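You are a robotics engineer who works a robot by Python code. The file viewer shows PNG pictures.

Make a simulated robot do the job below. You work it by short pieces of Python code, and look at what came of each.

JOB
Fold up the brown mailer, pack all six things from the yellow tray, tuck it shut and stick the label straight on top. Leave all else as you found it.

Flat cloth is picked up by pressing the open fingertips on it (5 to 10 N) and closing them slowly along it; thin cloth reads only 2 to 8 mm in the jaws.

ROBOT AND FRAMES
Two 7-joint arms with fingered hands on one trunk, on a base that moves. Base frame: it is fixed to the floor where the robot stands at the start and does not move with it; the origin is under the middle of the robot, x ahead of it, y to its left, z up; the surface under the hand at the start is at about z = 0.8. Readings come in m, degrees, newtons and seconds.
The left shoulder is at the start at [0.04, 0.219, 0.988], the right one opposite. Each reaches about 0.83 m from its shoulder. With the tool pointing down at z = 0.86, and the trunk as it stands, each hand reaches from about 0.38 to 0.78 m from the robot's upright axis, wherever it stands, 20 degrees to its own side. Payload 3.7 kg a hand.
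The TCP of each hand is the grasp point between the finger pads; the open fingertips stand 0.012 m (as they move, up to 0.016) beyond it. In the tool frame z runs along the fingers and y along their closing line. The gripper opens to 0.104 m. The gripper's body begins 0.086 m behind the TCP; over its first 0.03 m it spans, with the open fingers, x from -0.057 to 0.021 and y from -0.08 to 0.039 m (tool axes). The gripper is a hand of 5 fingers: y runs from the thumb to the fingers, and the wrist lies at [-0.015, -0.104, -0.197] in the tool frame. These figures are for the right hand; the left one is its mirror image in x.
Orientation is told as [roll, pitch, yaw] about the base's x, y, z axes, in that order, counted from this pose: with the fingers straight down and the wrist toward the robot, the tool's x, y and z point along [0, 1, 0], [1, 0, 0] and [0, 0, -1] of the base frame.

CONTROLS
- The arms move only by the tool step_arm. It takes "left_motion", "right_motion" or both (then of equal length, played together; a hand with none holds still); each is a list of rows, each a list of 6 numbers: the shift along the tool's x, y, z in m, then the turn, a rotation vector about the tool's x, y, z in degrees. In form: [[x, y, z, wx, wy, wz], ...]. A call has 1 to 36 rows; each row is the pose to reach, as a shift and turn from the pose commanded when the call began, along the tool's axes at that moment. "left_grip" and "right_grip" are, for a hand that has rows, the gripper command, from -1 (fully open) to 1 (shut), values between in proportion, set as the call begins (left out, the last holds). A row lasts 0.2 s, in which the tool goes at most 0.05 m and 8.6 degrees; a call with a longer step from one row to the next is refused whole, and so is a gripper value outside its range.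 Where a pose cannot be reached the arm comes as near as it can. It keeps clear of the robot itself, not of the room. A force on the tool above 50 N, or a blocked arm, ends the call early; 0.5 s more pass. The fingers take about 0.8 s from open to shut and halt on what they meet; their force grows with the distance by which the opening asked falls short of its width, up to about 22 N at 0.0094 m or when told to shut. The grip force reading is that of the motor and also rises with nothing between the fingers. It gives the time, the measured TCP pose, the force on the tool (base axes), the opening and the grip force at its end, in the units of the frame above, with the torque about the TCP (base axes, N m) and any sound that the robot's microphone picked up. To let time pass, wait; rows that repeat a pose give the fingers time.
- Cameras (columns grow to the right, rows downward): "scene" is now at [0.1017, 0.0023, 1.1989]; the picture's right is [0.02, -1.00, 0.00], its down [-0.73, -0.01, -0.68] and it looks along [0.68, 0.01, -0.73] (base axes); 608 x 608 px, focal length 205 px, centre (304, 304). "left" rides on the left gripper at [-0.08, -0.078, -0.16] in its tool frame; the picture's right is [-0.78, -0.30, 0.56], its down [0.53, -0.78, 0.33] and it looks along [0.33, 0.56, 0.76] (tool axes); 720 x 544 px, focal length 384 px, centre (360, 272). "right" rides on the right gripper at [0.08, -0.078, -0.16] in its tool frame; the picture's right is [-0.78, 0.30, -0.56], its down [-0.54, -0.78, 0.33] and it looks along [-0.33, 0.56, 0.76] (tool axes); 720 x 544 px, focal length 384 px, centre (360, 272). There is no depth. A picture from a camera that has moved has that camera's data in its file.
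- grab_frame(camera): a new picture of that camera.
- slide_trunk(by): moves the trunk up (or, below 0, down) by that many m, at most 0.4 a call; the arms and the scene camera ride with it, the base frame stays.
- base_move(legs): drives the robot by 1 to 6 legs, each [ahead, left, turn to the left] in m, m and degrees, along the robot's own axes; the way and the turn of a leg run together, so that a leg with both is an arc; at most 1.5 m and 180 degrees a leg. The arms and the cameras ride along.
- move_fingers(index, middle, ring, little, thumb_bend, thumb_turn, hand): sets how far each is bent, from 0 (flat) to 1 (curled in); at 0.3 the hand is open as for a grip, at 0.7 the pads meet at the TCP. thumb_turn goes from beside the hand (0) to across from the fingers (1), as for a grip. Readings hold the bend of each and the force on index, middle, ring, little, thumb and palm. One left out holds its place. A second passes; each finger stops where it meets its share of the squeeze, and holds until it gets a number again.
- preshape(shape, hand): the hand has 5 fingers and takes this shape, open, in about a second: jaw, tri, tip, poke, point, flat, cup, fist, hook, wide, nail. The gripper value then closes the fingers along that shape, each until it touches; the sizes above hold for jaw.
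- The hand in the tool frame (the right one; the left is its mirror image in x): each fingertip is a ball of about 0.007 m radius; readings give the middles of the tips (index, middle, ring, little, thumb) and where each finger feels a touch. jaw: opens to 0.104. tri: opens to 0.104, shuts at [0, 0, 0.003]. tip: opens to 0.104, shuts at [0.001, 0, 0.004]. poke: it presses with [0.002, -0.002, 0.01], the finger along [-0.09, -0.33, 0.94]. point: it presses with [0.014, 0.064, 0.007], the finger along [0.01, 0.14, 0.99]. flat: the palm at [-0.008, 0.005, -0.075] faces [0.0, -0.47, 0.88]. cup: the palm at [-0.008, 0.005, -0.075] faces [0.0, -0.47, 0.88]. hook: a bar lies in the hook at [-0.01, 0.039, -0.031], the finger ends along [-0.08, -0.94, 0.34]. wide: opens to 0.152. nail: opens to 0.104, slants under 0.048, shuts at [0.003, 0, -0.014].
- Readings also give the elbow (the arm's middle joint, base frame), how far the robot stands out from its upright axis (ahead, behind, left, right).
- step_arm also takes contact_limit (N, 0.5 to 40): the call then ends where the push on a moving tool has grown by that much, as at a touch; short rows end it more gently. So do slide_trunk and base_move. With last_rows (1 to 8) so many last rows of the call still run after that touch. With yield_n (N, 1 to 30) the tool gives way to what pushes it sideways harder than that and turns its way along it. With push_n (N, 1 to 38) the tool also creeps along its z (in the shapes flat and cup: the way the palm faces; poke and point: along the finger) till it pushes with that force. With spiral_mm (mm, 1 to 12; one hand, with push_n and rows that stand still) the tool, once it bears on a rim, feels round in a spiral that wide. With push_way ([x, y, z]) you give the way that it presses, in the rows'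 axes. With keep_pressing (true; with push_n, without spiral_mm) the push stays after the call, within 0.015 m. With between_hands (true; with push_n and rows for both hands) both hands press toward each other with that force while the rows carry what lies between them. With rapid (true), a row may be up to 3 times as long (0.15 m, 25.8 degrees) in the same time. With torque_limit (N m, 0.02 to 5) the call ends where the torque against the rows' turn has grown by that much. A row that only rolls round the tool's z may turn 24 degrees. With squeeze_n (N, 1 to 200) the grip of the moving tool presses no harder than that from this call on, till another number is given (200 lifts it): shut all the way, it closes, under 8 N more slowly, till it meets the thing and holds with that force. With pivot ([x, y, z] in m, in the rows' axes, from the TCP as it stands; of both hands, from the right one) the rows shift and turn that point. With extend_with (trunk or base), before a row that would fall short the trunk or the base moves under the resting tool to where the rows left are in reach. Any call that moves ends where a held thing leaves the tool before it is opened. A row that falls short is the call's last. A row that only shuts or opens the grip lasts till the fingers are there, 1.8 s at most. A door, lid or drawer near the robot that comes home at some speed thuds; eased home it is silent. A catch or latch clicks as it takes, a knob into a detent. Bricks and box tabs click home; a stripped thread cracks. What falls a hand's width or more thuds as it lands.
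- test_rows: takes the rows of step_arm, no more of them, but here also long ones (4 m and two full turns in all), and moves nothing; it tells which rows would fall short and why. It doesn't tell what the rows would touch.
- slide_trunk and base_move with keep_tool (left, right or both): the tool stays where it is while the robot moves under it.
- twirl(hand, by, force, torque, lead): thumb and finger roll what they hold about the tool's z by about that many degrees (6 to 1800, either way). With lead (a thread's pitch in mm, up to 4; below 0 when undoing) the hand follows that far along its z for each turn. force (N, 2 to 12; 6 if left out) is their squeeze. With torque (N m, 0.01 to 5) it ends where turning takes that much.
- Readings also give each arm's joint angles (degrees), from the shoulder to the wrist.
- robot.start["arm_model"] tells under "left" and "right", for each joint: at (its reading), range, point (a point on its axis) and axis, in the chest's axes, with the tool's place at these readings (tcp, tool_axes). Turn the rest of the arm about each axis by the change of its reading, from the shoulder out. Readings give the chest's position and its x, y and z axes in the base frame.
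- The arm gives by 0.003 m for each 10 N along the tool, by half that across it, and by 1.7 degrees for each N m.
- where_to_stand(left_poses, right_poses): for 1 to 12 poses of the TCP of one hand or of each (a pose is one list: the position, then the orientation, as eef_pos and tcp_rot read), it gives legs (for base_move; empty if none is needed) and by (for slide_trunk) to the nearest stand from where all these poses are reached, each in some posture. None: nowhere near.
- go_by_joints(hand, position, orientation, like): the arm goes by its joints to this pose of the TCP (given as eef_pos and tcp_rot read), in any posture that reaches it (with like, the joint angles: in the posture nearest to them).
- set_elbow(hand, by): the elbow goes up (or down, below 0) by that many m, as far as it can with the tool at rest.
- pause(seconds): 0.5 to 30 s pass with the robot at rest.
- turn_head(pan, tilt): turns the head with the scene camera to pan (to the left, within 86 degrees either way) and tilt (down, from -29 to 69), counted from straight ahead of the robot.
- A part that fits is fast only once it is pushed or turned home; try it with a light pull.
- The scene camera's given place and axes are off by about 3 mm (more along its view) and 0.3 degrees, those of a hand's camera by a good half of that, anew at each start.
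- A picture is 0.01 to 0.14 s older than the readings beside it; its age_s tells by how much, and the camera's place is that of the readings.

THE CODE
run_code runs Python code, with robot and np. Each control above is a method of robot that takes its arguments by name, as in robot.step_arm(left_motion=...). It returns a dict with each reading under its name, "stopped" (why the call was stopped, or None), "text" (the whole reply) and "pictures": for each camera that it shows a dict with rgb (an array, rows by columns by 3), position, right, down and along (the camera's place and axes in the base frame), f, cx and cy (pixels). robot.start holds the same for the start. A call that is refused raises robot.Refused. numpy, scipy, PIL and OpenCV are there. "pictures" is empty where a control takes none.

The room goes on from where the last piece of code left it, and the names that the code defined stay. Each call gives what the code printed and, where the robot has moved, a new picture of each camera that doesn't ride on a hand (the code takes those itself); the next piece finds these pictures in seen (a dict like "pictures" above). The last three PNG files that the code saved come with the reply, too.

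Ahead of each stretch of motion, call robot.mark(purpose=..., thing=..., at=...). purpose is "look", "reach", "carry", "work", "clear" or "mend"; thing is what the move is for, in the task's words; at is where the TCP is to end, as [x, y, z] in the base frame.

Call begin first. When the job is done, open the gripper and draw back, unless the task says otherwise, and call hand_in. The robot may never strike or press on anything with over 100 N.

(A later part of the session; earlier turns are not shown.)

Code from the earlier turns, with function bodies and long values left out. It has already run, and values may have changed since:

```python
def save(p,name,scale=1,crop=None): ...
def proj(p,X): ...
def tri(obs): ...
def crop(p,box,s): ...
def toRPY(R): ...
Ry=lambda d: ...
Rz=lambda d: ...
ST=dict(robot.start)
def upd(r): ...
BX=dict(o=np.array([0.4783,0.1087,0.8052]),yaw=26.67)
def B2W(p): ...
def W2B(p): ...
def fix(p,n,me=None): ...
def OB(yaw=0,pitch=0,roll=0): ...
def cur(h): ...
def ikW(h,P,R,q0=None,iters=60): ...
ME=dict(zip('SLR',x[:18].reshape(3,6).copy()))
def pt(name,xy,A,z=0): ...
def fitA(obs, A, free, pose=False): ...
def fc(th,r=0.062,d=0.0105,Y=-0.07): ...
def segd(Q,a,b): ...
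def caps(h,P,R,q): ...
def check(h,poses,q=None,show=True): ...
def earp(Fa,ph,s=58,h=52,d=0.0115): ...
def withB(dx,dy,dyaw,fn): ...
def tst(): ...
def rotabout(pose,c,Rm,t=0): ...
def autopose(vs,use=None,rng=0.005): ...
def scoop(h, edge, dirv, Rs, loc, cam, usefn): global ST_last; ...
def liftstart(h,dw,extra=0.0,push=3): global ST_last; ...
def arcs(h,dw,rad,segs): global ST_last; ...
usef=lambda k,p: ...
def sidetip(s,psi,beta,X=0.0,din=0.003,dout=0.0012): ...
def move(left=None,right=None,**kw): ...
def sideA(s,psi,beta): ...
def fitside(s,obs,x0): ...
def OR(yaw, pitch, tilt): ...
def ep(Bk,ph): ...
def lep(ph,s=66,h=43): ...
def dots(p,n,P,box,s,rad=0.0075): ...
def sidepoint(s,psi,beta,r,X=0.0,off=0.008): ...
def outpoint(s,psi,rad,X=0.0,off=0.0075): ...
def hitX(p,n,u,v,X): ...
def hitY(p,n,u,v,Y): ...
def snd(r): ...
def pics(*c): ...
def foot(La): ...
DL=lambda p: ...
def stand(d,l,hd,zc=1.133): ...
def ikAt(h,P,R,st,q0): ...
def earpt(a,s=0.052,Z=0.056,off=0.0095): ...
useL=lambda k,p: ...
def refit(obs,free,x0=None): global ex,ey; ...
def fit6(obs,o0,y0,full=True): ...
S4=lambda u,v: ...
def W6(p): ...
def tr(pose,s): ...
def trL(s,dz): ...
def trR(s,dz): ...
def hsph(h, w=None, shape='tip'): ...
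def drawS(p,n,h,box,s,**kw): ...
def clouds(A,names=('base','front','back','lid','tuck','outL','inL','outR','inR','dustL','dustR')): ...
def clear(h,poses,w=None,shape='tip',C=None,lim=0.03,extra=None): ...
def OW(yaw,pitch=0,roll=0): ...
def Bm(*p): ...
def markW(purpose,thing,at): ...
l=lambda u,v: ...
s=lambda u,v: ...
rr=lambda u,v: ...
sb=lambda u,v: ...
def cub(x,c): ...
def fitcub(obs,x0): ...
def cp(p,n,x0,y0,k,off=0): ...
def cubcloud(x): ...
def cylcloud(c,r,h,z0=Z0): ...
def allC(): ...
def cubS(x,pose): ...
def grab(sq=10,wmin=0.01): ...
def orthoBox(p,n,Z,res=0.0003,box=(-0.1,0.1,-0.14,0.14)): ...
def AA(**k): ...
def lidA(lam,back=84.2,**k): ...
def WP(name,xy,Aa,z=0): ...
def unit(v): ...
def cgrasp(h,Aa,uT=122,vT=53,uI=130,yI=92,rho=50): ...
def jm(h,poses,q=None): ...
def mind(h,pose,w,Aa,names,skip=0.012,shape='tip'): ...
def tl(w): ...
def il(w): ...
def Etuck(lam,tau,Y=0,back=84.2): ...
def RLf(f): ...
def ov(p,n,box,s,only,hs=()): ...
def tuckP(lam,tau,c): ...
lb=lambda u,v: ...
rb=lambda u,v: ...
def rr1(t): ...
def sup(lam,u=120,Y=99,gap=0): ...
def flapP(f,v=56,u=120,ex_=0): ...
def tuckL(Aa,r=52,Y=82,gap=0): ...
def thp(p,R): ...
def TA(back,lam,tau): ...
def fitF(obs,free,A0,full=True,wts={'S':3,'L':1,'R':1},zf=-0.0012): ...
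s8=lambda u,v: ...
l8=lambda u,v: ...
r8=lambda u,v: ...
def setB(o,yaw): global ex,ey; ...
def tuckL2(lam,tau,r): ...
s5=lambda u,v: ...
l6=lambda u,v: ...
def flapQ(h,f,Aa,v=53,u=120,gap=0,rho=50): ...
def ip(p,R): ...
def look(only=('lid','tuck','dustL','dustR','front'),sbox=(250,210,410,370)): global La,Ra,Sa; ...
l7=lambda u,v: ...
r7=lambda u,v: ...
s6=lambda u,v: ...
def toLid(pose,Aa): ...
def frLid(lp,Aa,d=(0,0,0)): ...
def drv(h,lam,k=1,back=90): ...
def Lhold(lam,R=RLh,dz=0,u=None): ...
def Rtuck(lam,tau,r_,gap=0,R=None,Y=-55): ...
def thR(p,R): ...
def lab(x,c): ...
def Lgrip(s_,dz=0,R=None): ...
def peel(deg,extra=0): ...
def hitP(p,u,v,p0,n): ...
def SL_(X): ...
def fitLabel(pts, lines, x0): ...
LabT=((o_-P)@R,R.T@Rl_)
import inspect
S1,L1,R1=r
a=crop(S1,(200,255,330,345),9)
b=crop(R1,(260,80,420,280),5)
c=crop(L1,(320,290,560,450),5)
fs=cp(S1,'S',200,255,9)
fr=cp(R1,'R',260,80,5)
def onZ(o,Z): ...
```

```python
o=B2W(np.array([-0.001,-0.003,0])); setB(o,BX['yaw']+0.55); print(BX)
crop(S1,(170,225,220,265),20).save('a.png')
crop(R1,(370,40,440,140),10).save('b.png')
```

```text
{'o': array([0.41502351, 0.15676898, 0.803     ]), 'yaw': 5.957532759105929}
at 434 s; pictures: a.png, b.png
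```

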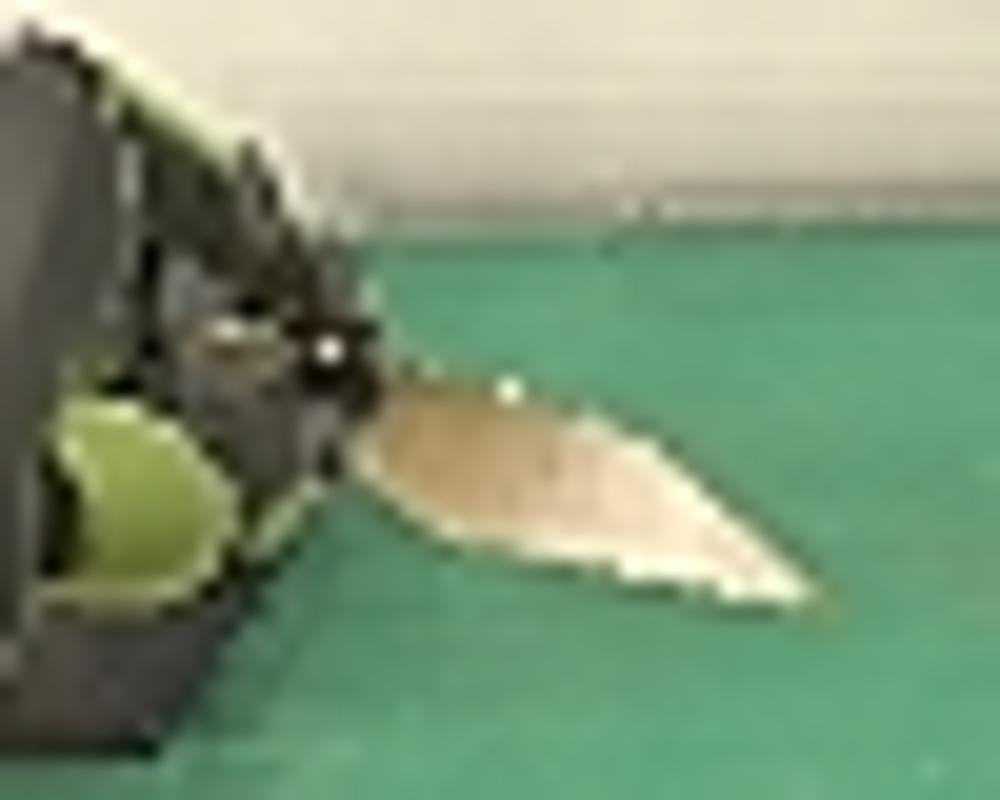

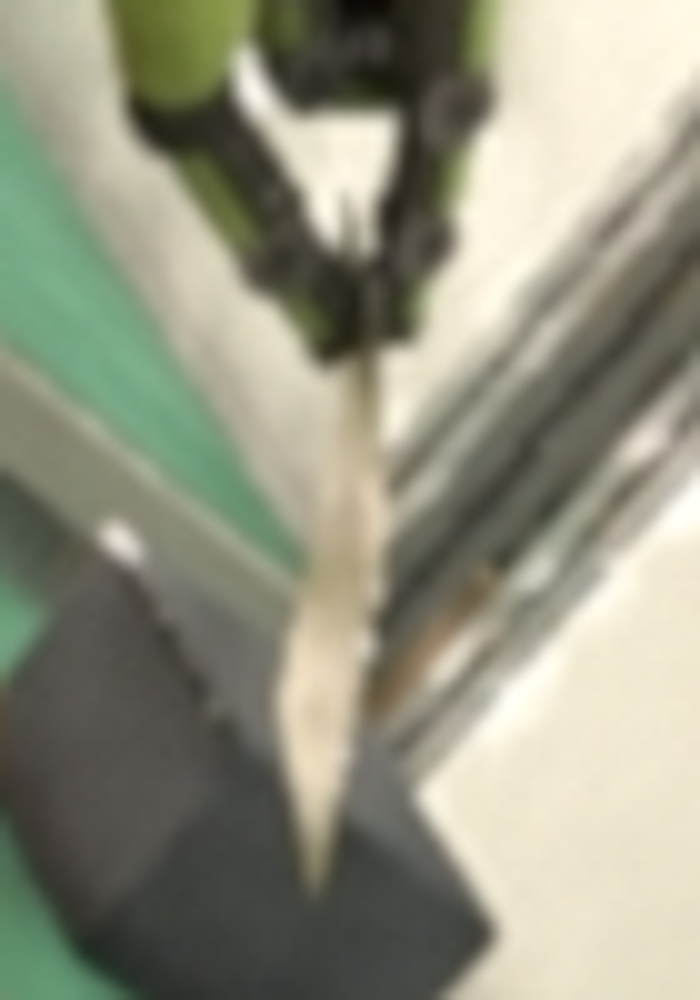

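```python
from scipy.optimize import least_squares
from scipy.spatial.transform import Rotation as Rot
LL,LW=0.1143,0.0762
def labPts(x,P,R,n=4):
    # x: p0(3, tool), rotvec(3, tool; relative to LabT), bends(n-1, rad) -> world points of the centre line nodes and left unit vector
    p=P+R@x[:3]; Q=R@LabT[1]@Rot.from_rotvec(x[3:6]).as_matrix()
    nodes=[p]; ang=0
    for i in range(n):
        if i>0: ang+=x[5+i]
        d=Q[:,0]*np.cos(ang)-Q[:,2]*np.sin(ang)
        nodes.append(nodes[-1]+d*LL/n)
    return np.array(nodes),Q[:,1],Q
def segd(q,poly):
    best=None
    for a,b in zip(poly[:-1],poly[1:]):
        d=b-a; t=np.clip((q-a)@d/(d@d),0,1); e=q-(a+t*d)
        s=np.sign(d[0]*e[1]-d[1]*e[0])*np.linalg.norm(e)
        if best is None or abs(s)<abs(best): best=s
    return best
def labRes(x,P,R,obs,prior=True):
    N,l,Q=labPts(x,P,R); Lft=N+l*LW/2; Rgt=N-l*LW/2
    C={'NR':Rgt[0],'NL':Lft[0],'FR':Rgt[-1],'FL':Lft[-1]}
    E={'r':Rgt,'l':Lft,'n':np.array([Lft[0],Rgt[0]]),'f':np.array([Lft[-1],Rgt[-1]])}
    res=[]
    for k,(F,u,v),w in obs:
        if k in C: res+=list(w*(np.array(proj(F,C[k]))[:2]-[u,v]))
        else: res.append(w*segd(np.array([u,v]),np.array([np.array(proj(F,q))[:2] for q in E[k]])))
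    if prior:
        pin=P+R@np.array([-0.002,-0.001,0.003])
        res.append((pin-N[0])@Q[:,2]*1000*0.4)
        res+=list(0.5*np.diff(x[6:])*57.3/10)
    return np.array(res)
fl=cp(L1,'L',320,290,5); fs=cp(S1,'S',170,225,20); fr=cp(R1,'R',370,40,10)
obs=[('NR',fl(560,128),1),('FR',fl(1027,587),1),('FL',fl(482,715),1),('n',fl(80,308),1),('n',fl(315,212),1),
 ('r',fl(700,238),1),('r',fl(770,308),1),('r',fl(830,370),1),('r',fl(940,485),1),('l',fl(248,538),1),('l',fl(385,660),1),
 ('FR',fs(835,612),0.7),('FR',fr(315,905),0.7),('FL',fr(278,700),0.3)]
P,R=cur('left')
x0=np.r_[LabT[0],0,0,0,0.1,0.1,0.05]
sol=least_squares(labRes,x0,args=(P,R,obs)); xl=sol.x
print(np.round(xl[:3]*1000,1),np.round(np.degrees(xl[3:]),1)); print(np.round(sol.fun,1))
N,l,Q=labPts(xl,P,R)
RB=Rz(BX['yaw']) if True else None
print('nodes',np.round([W2B(q)*1000 for q in N],1)); print('left vec in B',np.round(RB.T@l,3)); print(np.round(RB.T@Q,3))
pin=P+R@np.array([-0.002,-0.001,0.003]); print('pinch in label',np.round(Q.T@(pin-N[0])*1000,1))
def drawLab(p,n,x,P,R,box,s):
    from PIL import ImageDraw
    F=fix(p,n); im=crop(p,box,s); d=ImageDraw.Draw(im)
    N,l,Q=labPts(x,P,R)
    def uv(q): 
        a=proj(F,q); return ((a[0]-box[0])*s,(a[1]-box[1])*s)
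    for q in N: d.line([uv(q+l*LW/2),uv(q-l*LW/2)],fill=(255,0,0))
    d.line([uv(q+l*LW/2) for q in N],fill=(0,0,255)); d.line([uv(q-l*LW/2) for q in N],fill=(255,0,255))
    return im
drawLab(L1,'L',xl,P,R,(300,290,560,450),4).save('a.png')
drawLab(S1,'S',xl,P,R,(170,225,220,265),16).save('b.png')
drawLab(R1,'R',xl,P,R,(370,40,440,140),8).save('c.png')
```

```text
[-2.6  0.2 -9.8] [-1.   2.7 -0.5  5.4  8.  -4.8]
[-0.4 -1.   0.1  0.  -0.2  0.  -0.2 -1.   0.   0.4  0.6 -1.4 -0.8  1.4
  0.6  0.3 -0.7 -0.  -0.3  0.5  0.4  0.1 -0.6]
nodes [[ 68.6 267.3 194.7]
 [ 88.6 270.2 174.6]
 [106.6 273.4 152.6]
 [121.3 276.8 128.3]
 [138.  280.  105.4]]
left vec in B [-0.016  0.991  0.129]
[[ 0.701 -0.016  0.713]
 [ 0.103  0.991 -0.08 ]
 [-0.706  0.129  0.696]]
pinch in label [12.8  0.9  0.9]
at 434 s; pictures: a.png, b.png, c.png
```

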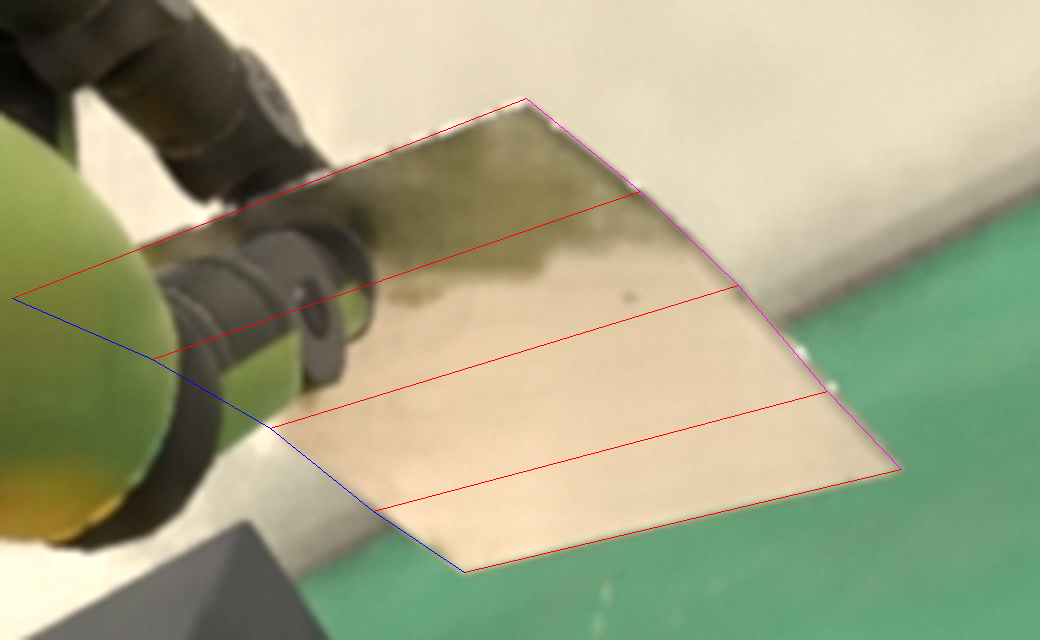

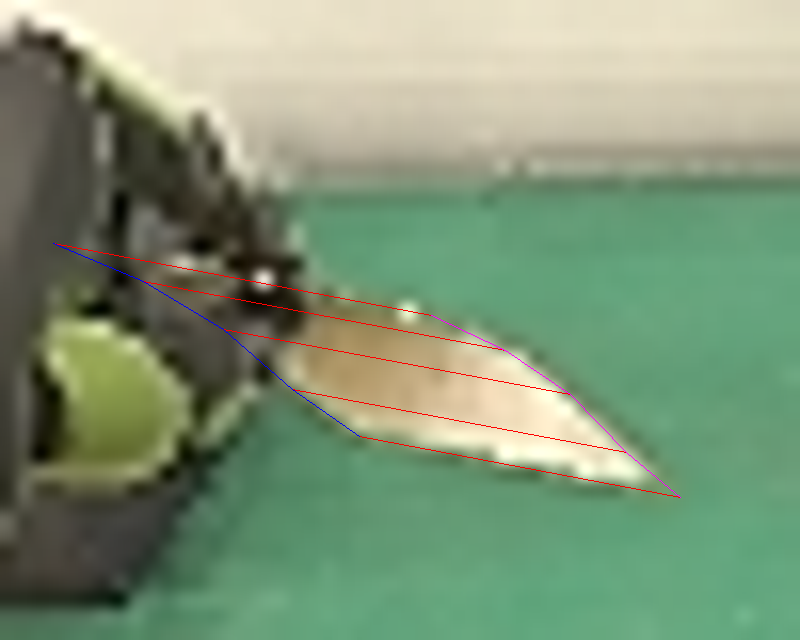

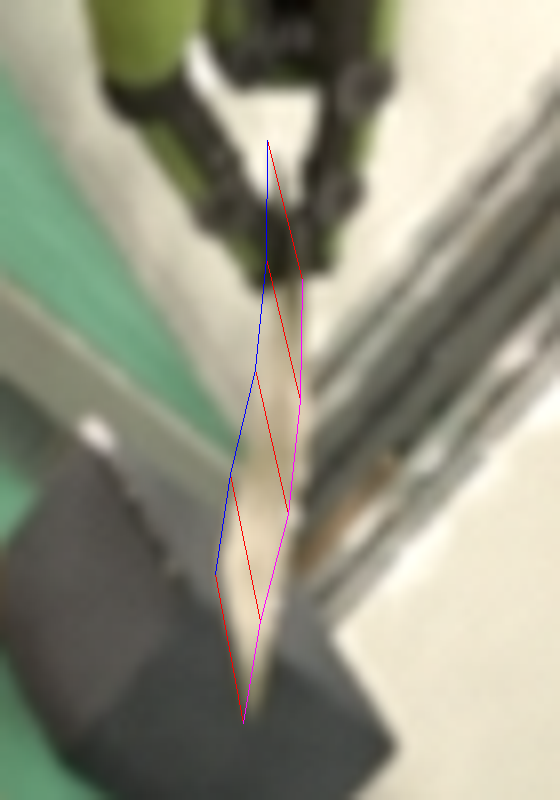

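```python
P,R=cur('left')
N,l,Q=labPts(xl,P,R)
lB=RB.T@l
ax=np.cross(lB,[0,1,0]); Rc=Rot.from_rotvec(ax/np.linalg.norm(ax)*np.arcsin(np.linalg.norm(ax))).as_matrix()
RL0=RB@Rc@RB.T@R            # corrected orientation, same pitch
RL1=RB@Ry(-4)@RB.T@RL0
for RR in (RL0,RL1):
    N2,l2,Q2=labPts(xl,np.zeros(3),RR); print(np.round((RB.T@N2.T).T*1000,1), np.round(RB.T@l2,3), np.round(toRPY(RB.T@RR),1))
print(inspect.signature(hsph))
try:
    for sh in ('tip','poke'):
        s=hsph('left',np.zeros(3),RL1,0.0,sh) ; print(sh,len(s)); 
        for q in s: print(q if not isinstance(q,tuple) else [np.round(RB.T@a*1000,0) if isinstance(a,np.ndarray) else a for a in q])
except Exception as e: print('ERR',e)
```

```text
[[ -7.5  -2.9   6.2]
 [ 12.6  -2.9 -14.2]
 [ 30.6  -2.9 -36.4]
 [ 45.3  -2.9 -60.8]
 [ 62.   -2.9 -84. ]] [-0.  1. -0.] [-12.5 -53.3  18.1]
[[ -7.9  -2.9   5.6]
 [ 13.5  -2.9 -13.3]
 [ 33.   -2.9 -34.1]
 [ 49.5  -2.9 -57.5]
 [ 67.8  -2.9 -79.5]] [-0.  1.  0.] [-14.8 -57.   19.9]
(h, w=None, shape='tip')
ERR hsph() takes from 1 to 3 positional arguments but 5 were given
at 434 s; pictures: none, as the robot has not moved
```

```python
s=hsph('left',0.0,'tip')
print(type(s), len(s))
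try:
    for q in s:
        print([np.round(RB.T@RL1@a*1000,0) if isinstance(a,np.ndarray) and a.shape==(3,) else a for a in q])
except Exception as e: print('ERR',e, s)
print({k:ST[k] for k in ST if 'left' in k and ('tip' in k or 'touch' in k or 'bend' in k or 'force' in k or 'open' in k)})
print(list(ST.keys()))
```

```text
at64(0.007), np.float64(0.003), np.float64(0.008)]
[np.float64(-0.002), np.float64(0.013000000000000001), np.float64(-0.003999999999999998), np.float64(0.008)]
[np.float64(-0.003), np.float64(0.019), np.float64(-0.010999999999999998), np.float64(0.008)]
[np.float64(-0.004), np.float64(0.025), np.float64(-0.018), np.float64(0.008)]
[np.float64(-0.005), np.float64(0.02766666666666667), np.float64(-0.026333333333333334), np.float64(0.008)]
[np.float64(-0.006), np.float64(0.030333333333333334), np.float64(-0.034666666666666665), np.float64(0.008)]
[np.float64(-0.007), np.float64(0.033), np.float64(-0.043), np.float64(0.008)]
[np.float64(-0.008), np.float64(0.028666666666666667), np.float64(-0.057), np.float64(0.008)]
[np.float64(-0.009), np.float64(0.024333333333333332), np.float64(-0.07100000000000001), np.float64(0.008)]
[np.float64(-0.01), np.float64(0.02), np.float64(-0.085), np.float64(0.008)]
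[np.float64(0.008), np.float64(-0.003), np.float64(-0.062), np.float64(0.009)]
[np.float64(0.008333333333333335), np.float64(-0.0016666666666666672), np.float64(-0.052666666666666674), np.float64(0.009)]
[np.float64(0.008666666666666666), np.float64(-0.0003333333333333336), np.float64(-0.043333333333333335), np.float64(0.009)]
[np.float64(0.009000000000000001), np.float64(0.001), np.float64(-0.034), np.float64(0.009)]
[np.float64(0.009333333333333334), np.float64(0.007999999999999998), np.float64(-0.03466666666666667), np.float64(0.009)]
[np.float64(0.009666666666666667), np.float64(0.014999999999999998), np.float64(-0.035333333333333335), np.float64(0.009)]
[np.float64(0.01), np.float64(0.022), np.float64(-0.036), np.float64(0.009)]
[np.float64(0.010000000000000002), np.float64(0.022), np.float64(-0.052333333333333336), np.float64(0.009)]
[np.float64(0.01), np.float64(0.022), np.float64(-0.06866666666666667), np.float64(0.009)]
[np.float64(0.01), np.float64(0.022), np.float64(-0.085), np.float64(0.009)]
[np.float64(0.023200000000000002), np.float64(-0.003), np.float64(-0.066), np.float64(0.009)]
[np.float64(0.02416666666666667), np.float64(-0.0016666666666666672), np.float64(-0.05733333333333333), np.float64(0.009)]
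[np.float64(0.025133333333333334), np.float64(-0.0003333333333333336), np.float64(-0.048666666666666664), np.float64(0.009)]
[np.float64(0.0261), np.float64(0.001), np.float64(-0.04), np.float64(0.009)]
[np.float64(0.02706666666666667), np.float64(0.007999999999999998), np.float64(-0.04066666666666667), np.float64(0.009)]
[np.float64(0.028033333333333334), np.float64(0.014999999999999998), np.float64(-0.04133333333333333), np.float64(0.009)]
[np.float64(0.029), np.float64(0.022), np.float64(-0.041999999999999996), np.float64(0.009)]
[np.float64(0.029000000000000005), np.float64(0.022), np.float64(-0.05766666666666667), np.float64(0.009)]
[np.float64(0.029000000000000005), np.float64(0.022), np.float64(-0.07333333333333333), np.float64(0.009)]
[np.float64(0.029), np.float64(0.022), np.float64(-0.08900000000000001), np.float64(0.009)]
[np.float64(0.0376), np.float64(-0.003), np.float64(-0.071), np.float64(0.009)]
[np.float64(0.03916666666666667), np.float64(-0.0016666666666666672), np.float64(-0.06316666666666666), np.float64(0.009)]
[np.float64(0.04073333333333334), np.float64(-0.0003333333333333336), np.float64(-0.05533333333333333), np.float64(0.009)]
[np.float64(0.042300000000000004), np.float64(0.001), np.float64(-0.0475), np.float64(0.009)]
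[np.float64(0.04386666666666667), np.float64(0.007999999999999998), np.float64(-0.04816666666666666), np.float64(0.009)]
[np.float64(0.04543333333333333), np.float64(0.014999999999999998), np.float64(-0.048833333333333326), np.float64(0.009)]
[np.float64(0.047), np.float64(0.022), np.float64(-0.049499999999999995), np.float64(0.009)]
[np.float64(0.047), np.float64(0.022), np.float64(-0.06433333333333333), np.float64(0.009)]
[np.float64(0.047), np.float64(0.022), np.float64(-0.07916666666666666), np.float64(0.009)]
[np.float64(0.047), np.float64(0.022), np.float64(-0.094), np.float64(0.009)]
[np.float64(-0.0), np.float64(-0.007), np.float64(0.002), np.float64(0.009)]
[np.float64(-0.0), np.float64(-0.014666666666666665), np.float64(-0.005999999999999998), np.float64(0.009)]
[np.float64(-0.0), np.float64(-0.02233333333333333), np.float64(-0.013999999999999999), np.float64(0.009)]
[np.float64(-0.0), np.float64(-0.03), np.float64(-0.022), np.float64(0.009)]
[np.float64(-0.0006666666666666666), np.float64(-0.032), np.float64(-0.029666666666666668), np.float64(0.009)]
[np.float64(-0.0013333333333333333), np.float64(-0.033999999999999996), np.float64(-0.03733333333333333), np.float64(0.009)]
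[np.float64(-0.002), np.float64(-0.036), np.float64(-0.045), np.float64(0.009)]
[np.float64(-0.0), np.float64(-0.027), np.float64(-0.06), np.float64(0.018)]
[np.float64(-0.0), np.float64(-0.027), np.float64(-0.0775), np.float64(0.018)]
[np.float64(-0.0), np.float64(-0.027), np.float64(-0.095), np.float64(0.018)]
[np.float64(-0.004), np.float64(0.012), np.float64(-0.09), np.float64(0.018)]
[np.float64(-0.001466666666666667), np.float64(-0.0069999999999999975), np.float64(-0.10500000000000001), np.float64(0.018)]
[np.float64(0.0010666666666666667), np.float64(-0.026), np.float64(-0.12), np.float64(0.018)]
[np.float64(0.0036000000000000003), np.float64(-0.045), np.float64(-0.135), np.float64(0.018)]
[np.float64(0.018), np.float64(0.012), np.float64(-0.09), np.float64(0.018)]
[np.float64(0.017599999999999998), np.float64(-0.0069999999999999975), np.float64(-0.10500000000000001), np.float64(0.018)]
[np.float64(0.0172), np.float64(-0.026), np.float64(-0.12), np.float64(0.018)]
[np.float64(0.0168), np.float64(-0.045), np.float64(-0.135), np.float64(0.018)]
[np.float64(0.04), np.float64(0.012), np.float64(-0.09), np.float64(0.018)]
[np.float64(0.03666666666666667), np.float64(-0.0069999999999999975), np.float64(-0.10500000000000001), np.float64(0.018)]
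[np.float64(0.03333333333333333), np.float64(-0.026), np.float64(-0.12), np.float64(0.018)]
[np.float64(0.03), np.float64(-0.045), np.float64(-0.135), np.float64(0.018)]
[np.float64(0.015), np.float64(-0.06), np.float64(-0.15), np.float64(0.033)]
[np.float64(0.015), np.float64(-0.08199999999999999), np.float64(-0.1735), np.float64(0.033)]
[np.float64(0.015), np.float64(-0.104), np.float64(-0.197), np.float64(0.033)]
[np.float64(0.015), np.float64(-0.104), np.float64(-0.197), np.float64(0.042)]
[np.float64(-0.086), np.float64(-0.088), np.float64(-0.173), np.float64(0.026)]
{'left_ft_force': [-0.4, 0.1, -0.5], 'left_gripper_force': 10.2, 'left_bend': [0.71, 1.0, 1.0, 1.0, 0.69, 1.0], 'left_finger forces': [7.9, 0.1, 0.1, 0.0, 8.2, 0.1], 'left_fingertips': [[-0.0028, 0.0032, 0.0038], [0.0077, -0.002, -0.0586], [0.0252, -0.0031, -0.0659], [0.037, -0.0058, -0.0716], [-0.0009, -0.0061, 0.0017]], 'left_mean force': [-1.48, -0.45, 0.42], 'left_touch': [[-0.002, -0.0013, 0.0033], None, None, None, [-0.002, -0.001, 0.0029]]}
['stopped', 'text', 'time_s', 'left_eef_pos', 'left_tcp_rot', 'left_ft_force', 'left_ft_torque', 'left_width', 'left_gripper_force', 'left_shape', 'left_bend', 'left_finger forces', 'left_fingertips', 'left_joint angles', 'left_elbow', 'right_eef_pos', 'right_tcp_rot', 'right_ft_force', 'right_ft_torque', 'right_width', 'right_gripper_force', 'right_shape', 'right_bend', 'right_finger forces', 'right_fingertips', 'right_joint angles', 'right_elbow', 'trunk travel left (down, up)', 'robot x, y, heading', 'stands out', 'chest position', 'chest axes', 'head pan, tilt', 'arm_model', "left joints allow a turn about the tool's z of", "right joints allow a turn about the tool's z of", 'left_mean force', 'left_still pressing with', 'left_touch', 'right_mean force', 'stopped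 in row 9 (right hand)', 'right_touch', 'stopped in row 4 (right hand)', 'stopped in row 6 (right hand)', 'taken', 'stopped in row 8 (right hand)', 'stopped in row 7 (right hand)', 'right_still pressing with', 'stopped in row 6 (left hand)', 'stopped in row 4 (left hand)', 'heard', 'stopped in row 9 (left hand)']
at 434 s; pictures: none, as the robot has not moved
```

```python
s=np.array(hsph('left',0.0,'tip'))
for RR in (RL0,RL1):
    q=(RB.T@RR@s[:,:3].T).T*1000; low=q[:,2]-s[:,3]*1000
    i=np.argsort(low)[:6]; print(np.round(np.c_[q[i],low[i]],0).tolist())
# elastica under a vertical tip load: pinch offset for which the far edge stays put
N2,l2,Q2=labPts(xl,np.zeros(3),RL1); n2=(RB.T@N2.T).T*1000
th0=np.array([np.degrees(np.arctan2(-(b-a)[2],(b-a)[0])) for a,b in zip(n2[:-1],n2[1:])]); print(th0)
Ls=LL/4*1000
def shape(F):
    th=th0.copy()
    for _ in range(200):
        dx=Ls*np.cos(np.radians(th)); arm=np.array([dx[i:].sum() for i in range(1,4)])
        th=0.7*th+0.3*(th0-np.r_[0,np.cumsum(F*arm)])
    return th
for F in (0,0.05,0.1,0.15,0.2,0.25,0.3,0.33):
    th=shape(F); dx=n2[0,0]+(Ls*np.cos(np.radians(th))).sum(); dz=n2[0,2]-(Ls*np.sin(np.radians(th))).sum()
    print(F,np.round(th,0),'TCP X,Z',round(57-dx,1),round(75.5-dz,1))
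for o in [OB(80,-20,0),OB(70,-25,0),OB(60,-25,0),OB(50,-30,0)]:
    for X in (43,-43):
        p=Bm(X,0,76)-o@np.array([0.002,-0.002,0.01])
        print(np.round(toRPY(RB.T@o)),X,ikW('right',p,o))
```

```text
[[-35.0, -6.0, -11.0, -20.0], [-24.0, -5.0, -10.0, -19.0], [-13.0, -3.0, -8.0, -17.0], [-42.0, -8.0, -8.0, -17.0], [-2.0, -1.0, -7.0, -16.0], [-49.0, -9.0, -5.0, -14.0]]
[[-223.0, -12.0, 14.0, -28.0], [-34.0, -6.0, -14.0, -23.0], [-23.0, -5.0, -11.0, -20.0], [-41.0, -8.0, -11.0, -20.0], [-223.0, -12.0, 14.0, -19.0], [-13.0, -3.0, -9.0, -18.0]]
[41.46151685 46.90885457 54.93802417 50.17857354]
0 [41. 47. 55. 50.] TCP X,Z -10.8 155.0
0.05 [41. 44. 50. 44.] TCP X,Z -15.9 150.4
0.1 [41. 40. 44. 37.] TCP X,Z -21.6 144.4
0.15 [41. 36. 37. 29.] TCP X,Z -27.4 136.6
0.2 [41. 32. 29. 19.] TCP X,Z -32.8 127.1
0.25 [41. 27. 21.  9.] TCP X,Z -36.9 116.6
0.3 [41. 22. 13. -0.] TCP X,Z -39.4 105.9
0.33 [41. 19.  9. -6.] TCP X,Z -40.2 99.8
[  0. -20.  80.] 43 (array([ 66.32025824,  -1.91097936, -51.20471914,  44.69641627,
        84.08853452, -53.41620344, -47.88294647]), np.float64(0.0001216987811888506), array([ 0.26053841, -0.2180138 ,  1.0154425 ]))
[  0. -20.  80.] -43 (array([ 58.10724929,   7.68265239, -57.10523982,  76.09976666,
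        71.04849834, -51.57430462, -23.05514624]), np.float64(3.107920376473468e-05), array([ 0.25324338, -0.2732167 ,  0.97290703]))
[ -0. -25.  70.] 43 (array([ 60.37143768,   3.53763237, -53.16433   ,  59.55617543,
        72.95609992, -43.04756695, -29.80319637]), np.float64(6.073800345222501e-06), array([ 0.25515395, -0.24993013,  0.98442535]))
[ -0. -25.  70.] -43 (array([ 52.94559478,  10.27527897, -57.0705405 ,  85.18837827,
        55.0660808 , -45.33097074,  -5.94233252]), np.float64(4.3669640569265726e-05), array([ 0.24064264, -0.29101256,  0.94971234]))
[ -0. -25.  60.] 43 (array([ 58.08925761,   4.81607966, -55.14556394,  67.77945231,
        53.21950212, -40.78777175,  -6.17493301]), np.float64(1.2026974526707192e-05), array([ 0.25048279, -0.25794464,  0.9728822 ]))
[ -0. -25.  60.] -43 (array([ 49.66902885,   8.84231542, -56.40574648,  90.50685183,
        36.38088081, -49.10728307,  11.59992924]), np.float64(1.1613083185039424e-05), array([ 0.22909493, -0.2858325 ,  0.93484524]))
[  0. -30.  50.] 43 (array([ 50.73757354,   3.90738971, -51.50434834,  75.71554003,
        29.28368218, -40.10854549,  12.40386789]), np.float64(0.00012065380773722017), array([ 0.22830412, -0.25894225,  0.93966447]))
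[  0. -30.  50.] -43 (array([ 41.25232639,   5.78889419, -52.82121438,  95.77825879,
        15.93154818, -50.92823511,  22.59456292]), np.float64(2.676517823890674e-05), array([ 0.19628341, -0.27721722,  0.90043411]))
at 434 s; pictures: none, as the robot has not moved
```

```python
PL,RLc=cur('left'); PR,RRc=cur('right')
from scipy.spatial.transform import Slerp
def mid(Ra,Rb,t): return Slerp([0,1],Rot.from_matrix([Ra,Rb]))(t).as_matrix()
OR_=OB(65,-22,0)
wl=[(Bm(20,100,187),mid(RLc,RL1,0.65)),(Bm(-11,3,170),RL1)]
wr=[(Bm(-10,-230,152),mid(RRc,OR_,0.6)),(Bm(40,-115,135),OR_)]
t=move(left=wl,right=wr,v=0.03,test=True)
print(t['text'] if isinstance(t,dict) else t)
print(ikW('left',Bm(-11,3,170),RL1)); print(ikW('left',Bm(-40,3,100),RL1)); print(ikW('left',Bm(-100,10,115),RL1))
print(ST['left_joint angles'], ST['left_elbow'])
print([j['range'] for j in robot.start['arm_model']['left']['joints']] if 'joints' in robot.start['arm_model']['left'] else robot.start['arm_model']['left'])
```

```text
13 rows: every row is in reach
left fingertips at the last pose, as now bent (base frame): [[0.409, 0.157, 0.974], [0.351, 0.159, 1.001], [0.341, 0.174, 1.001], [0.333, 0.184, 1.0], [0.403, 0.157, 0.967]]
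right fingertips at the last pose, as now bent (base frame): [[0.479, 0.081, 0.948], [0.469, 0.024, 0.98], [0.482, 0.012, 0.987], [0.491, 0.006, 0.992], [0.456, 0.013, 0.919]]
every row is in reach
left fingertips at the last pose, as now bent (base frame): [[0.409, 0.157, 0.974], [0.351, 0.159, 1.001], [0.341, 0.174, 1.001], [0.333, 0.184, 1.0], [0.403, 0.157, 0.967]]
right fingertips at the last pose, as now bent (base frame): [[0.479, 0.081, 0.948], [0.469, 0.024, 0.98], [0.482, 0.012, 0.987], [0.491, 0.006, 0.992], [0.456, 0.013, 0.919]]
(array([  7.0866721 ,  -8.69226766,  -6.80939015, 119.97315497,
       -13.60669234, -32.93433215,  11.19249806]), np.float64(1.5908949108374257e-05), array([-0.05581707,  0.07682158,  0.82327455]))
(array([ -4.29535239,  -9.65371481,  -4.85796155, 117.28467017,
       -10.9964771 , -18.55953572,   8.27360779]), np.float64(4.514848080160317e-05), array([-0.1148004 ,  0.05754934,  0.81855023]))
(array([-14.10826492,  -6.88569871,  -5.63638136, 129.68433283,
        -9.23636515, -21.08158882,   8.42015571]), np.float64(1.359964475329667e-06), array([-0.1706826 ,  0.0590777 ,  0.82155694]))
[30.4, 34.9, -4.9, 85.7, 29.0, -22.1, 6.4] [-0.0241, 0.3238, 0.9162]
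{'at': [67.89, 60.31, -33.36, 129.22, 70.65, -106.44, 52.44], 'range': [[-66.0, 170.0], [-23.0, 147.0], [-147.0, 147.0], [2.0, 144.0], [-164.0, 164.0], [-115.0, 115.0], [-172.0, 172.0]], 'point': [[0.0384, 0.1498, 0.0008], [0.0384, 0.2183, 0.0008], [0.0821, 0.301, -0.0168], [0.1992, 0.4885, -0.046], [0.2435, 0.4272, 0.0128], [0.3023, 0.2757, 0.1279], [0.3355, 0.2758, 0.084]], 'axis': [[0.0, -1.0, -0.0008], [0.3749, -0.0007, 0.9271], [-0.4591, -0.8689, 0.185], [0.4664, -0.413, -0.7822], [-0.2954, 0.7608, -0.5779], [-0.6321, -0.6091, -0.4789], [-0.6035, -0.0006, 0.7974]], 'slides': [False, False, False, False, False, False, False], 'tcp': [0.4072, 0.2609, -0.0691], 'tool_axes': [[0.0, 1.0, 0.0008], [1.0, 0.0, 0.0021], [0.0021, 0.0008, -1.0]]}
at 434 s; pictures: scene
```

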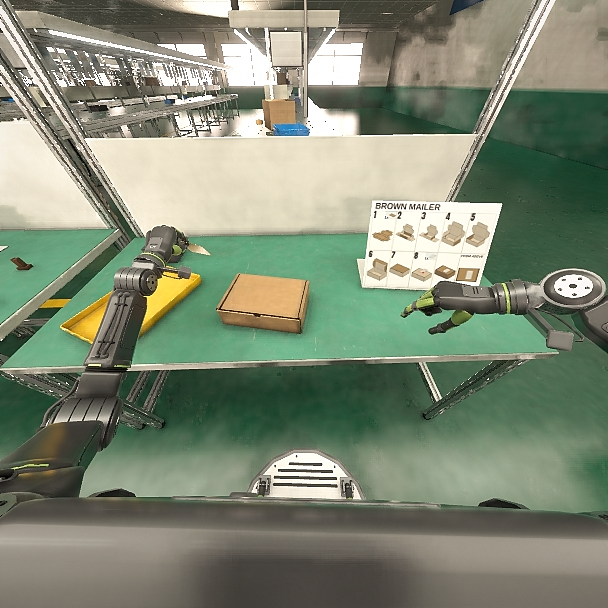

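```python
markW('carry','label',Bm(-11,3,170))
r=robot.preshape(shape='poke',hand='right'); upd(r)
r=move(left=wl,right=wr,v=0.03)
S2,L2,R2=pics('scene','left','right')
crop(S2,(190,215,340,345),7).save('a.png'); save(L2,'b.png',1.5); save(R2,'c.png',1.5)
print(ST['right_fingertips'],ST['left_elbow'],ST['left_joint angles'])
```

```text
left_touch : [[-0.0017, -0.0004, 0.0033], None, None, None, [-0.0021, -0.0012, 0.0028]]
   left joints allow a turn about the tool's z of : [320.0, -10.0]
   right joints allow a turn about the tool's z of : [130.0, -70.0]
L t=439.0 B [-11.8   2.5 169.4] rpy [-14.5 -57.3  19.6] F [1.1 0.8 0.3] w 0.0 ff [8.0, 0.0, 0.1, 0.0, 8.1, 0.0]
R t=439.0 B [  40.  -118.   134.7] rpy [  0.  -21.7  64.7] F [-0.8 -0.5 -0.7] w 0.0 ff [0.0, 0.0, 0.1, 0.0, 0.1, 0.1]
[[0.0022, -0.0012, 0.0042], [-0.0092, -0.0029, -0.0472], [-0.0258, -0.0072, -0.0552], [-0.0383, -0.0078, -0.0612], [0.0056, -0.003, -0.0412]] [-0.0623, 0.1568, 0.8232] [9.6, 6.1, -17.1, 120.7, -27.5, -38.6, 37.3]
at 439 s; pictures: scene, a.png, b.png, c.png
```

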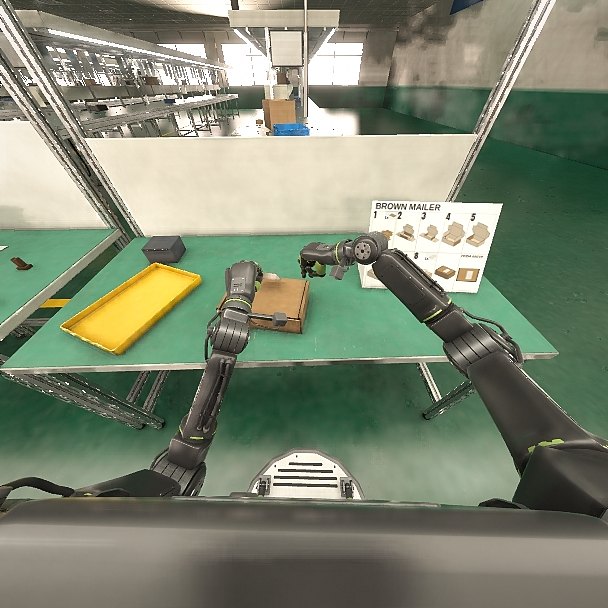

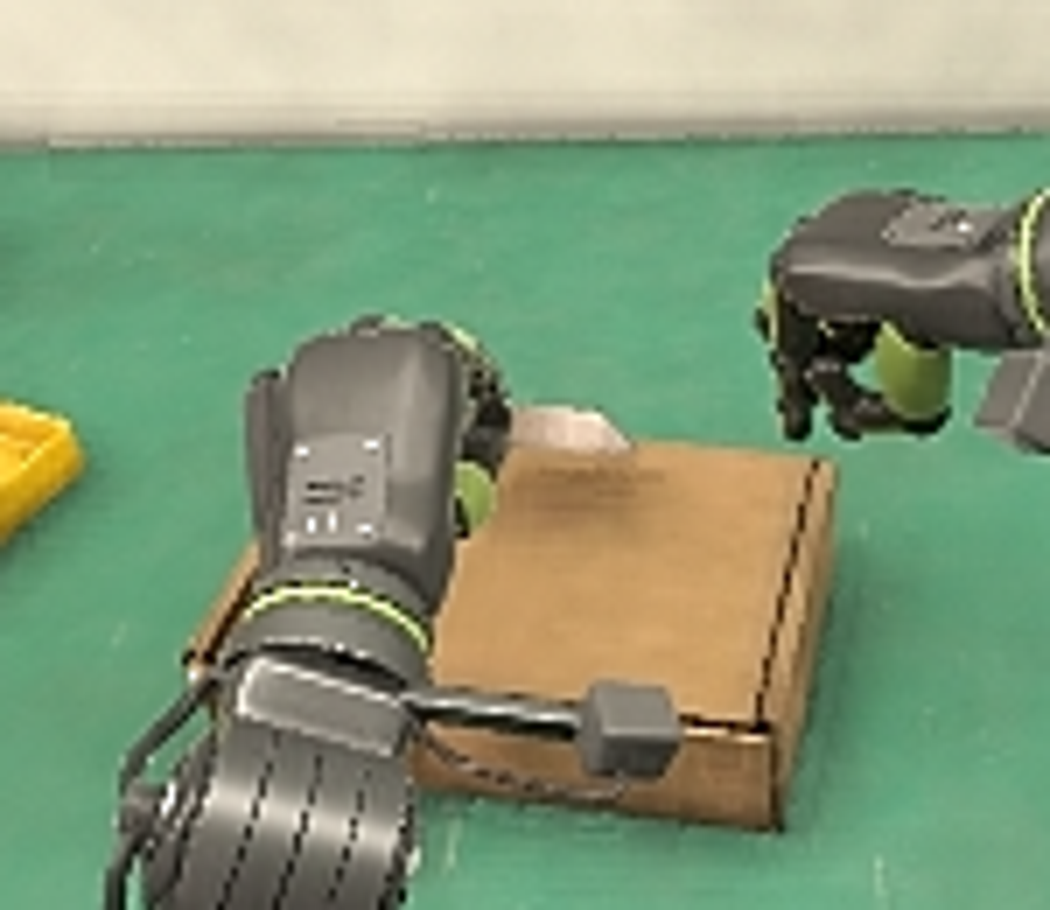

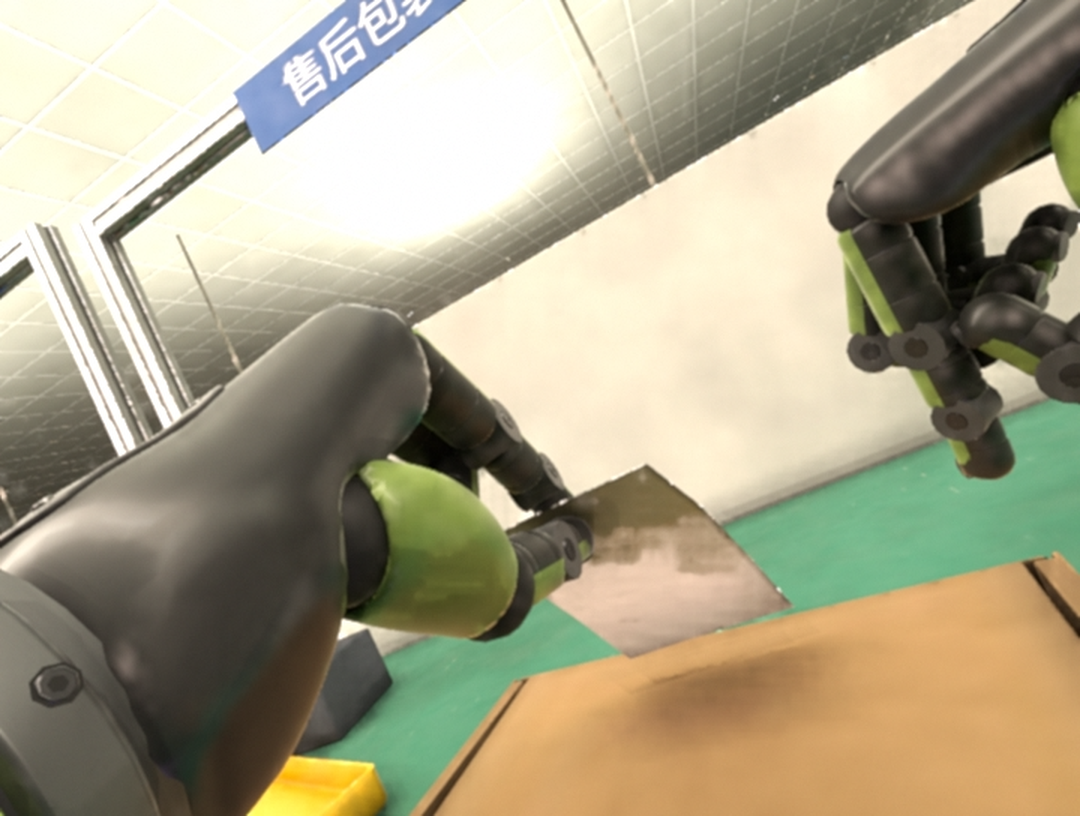

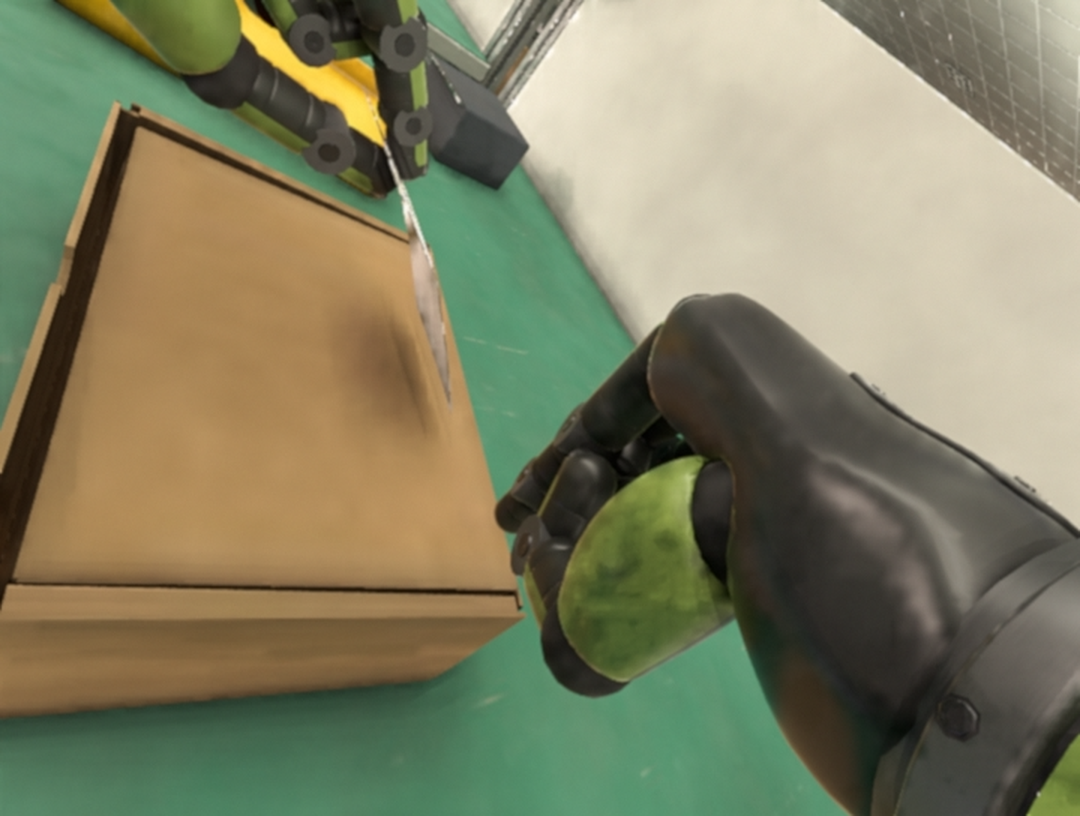

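```python
crop(L2,(320,290,560,450),5).save('a.png')
crop(R2,(220,50,340,290),5).save('b.png')
crop(L2,(260,350,720,544),3).save('c.png')
```

```text
at 439 s; pictures: a.png, b.png, c.png
```

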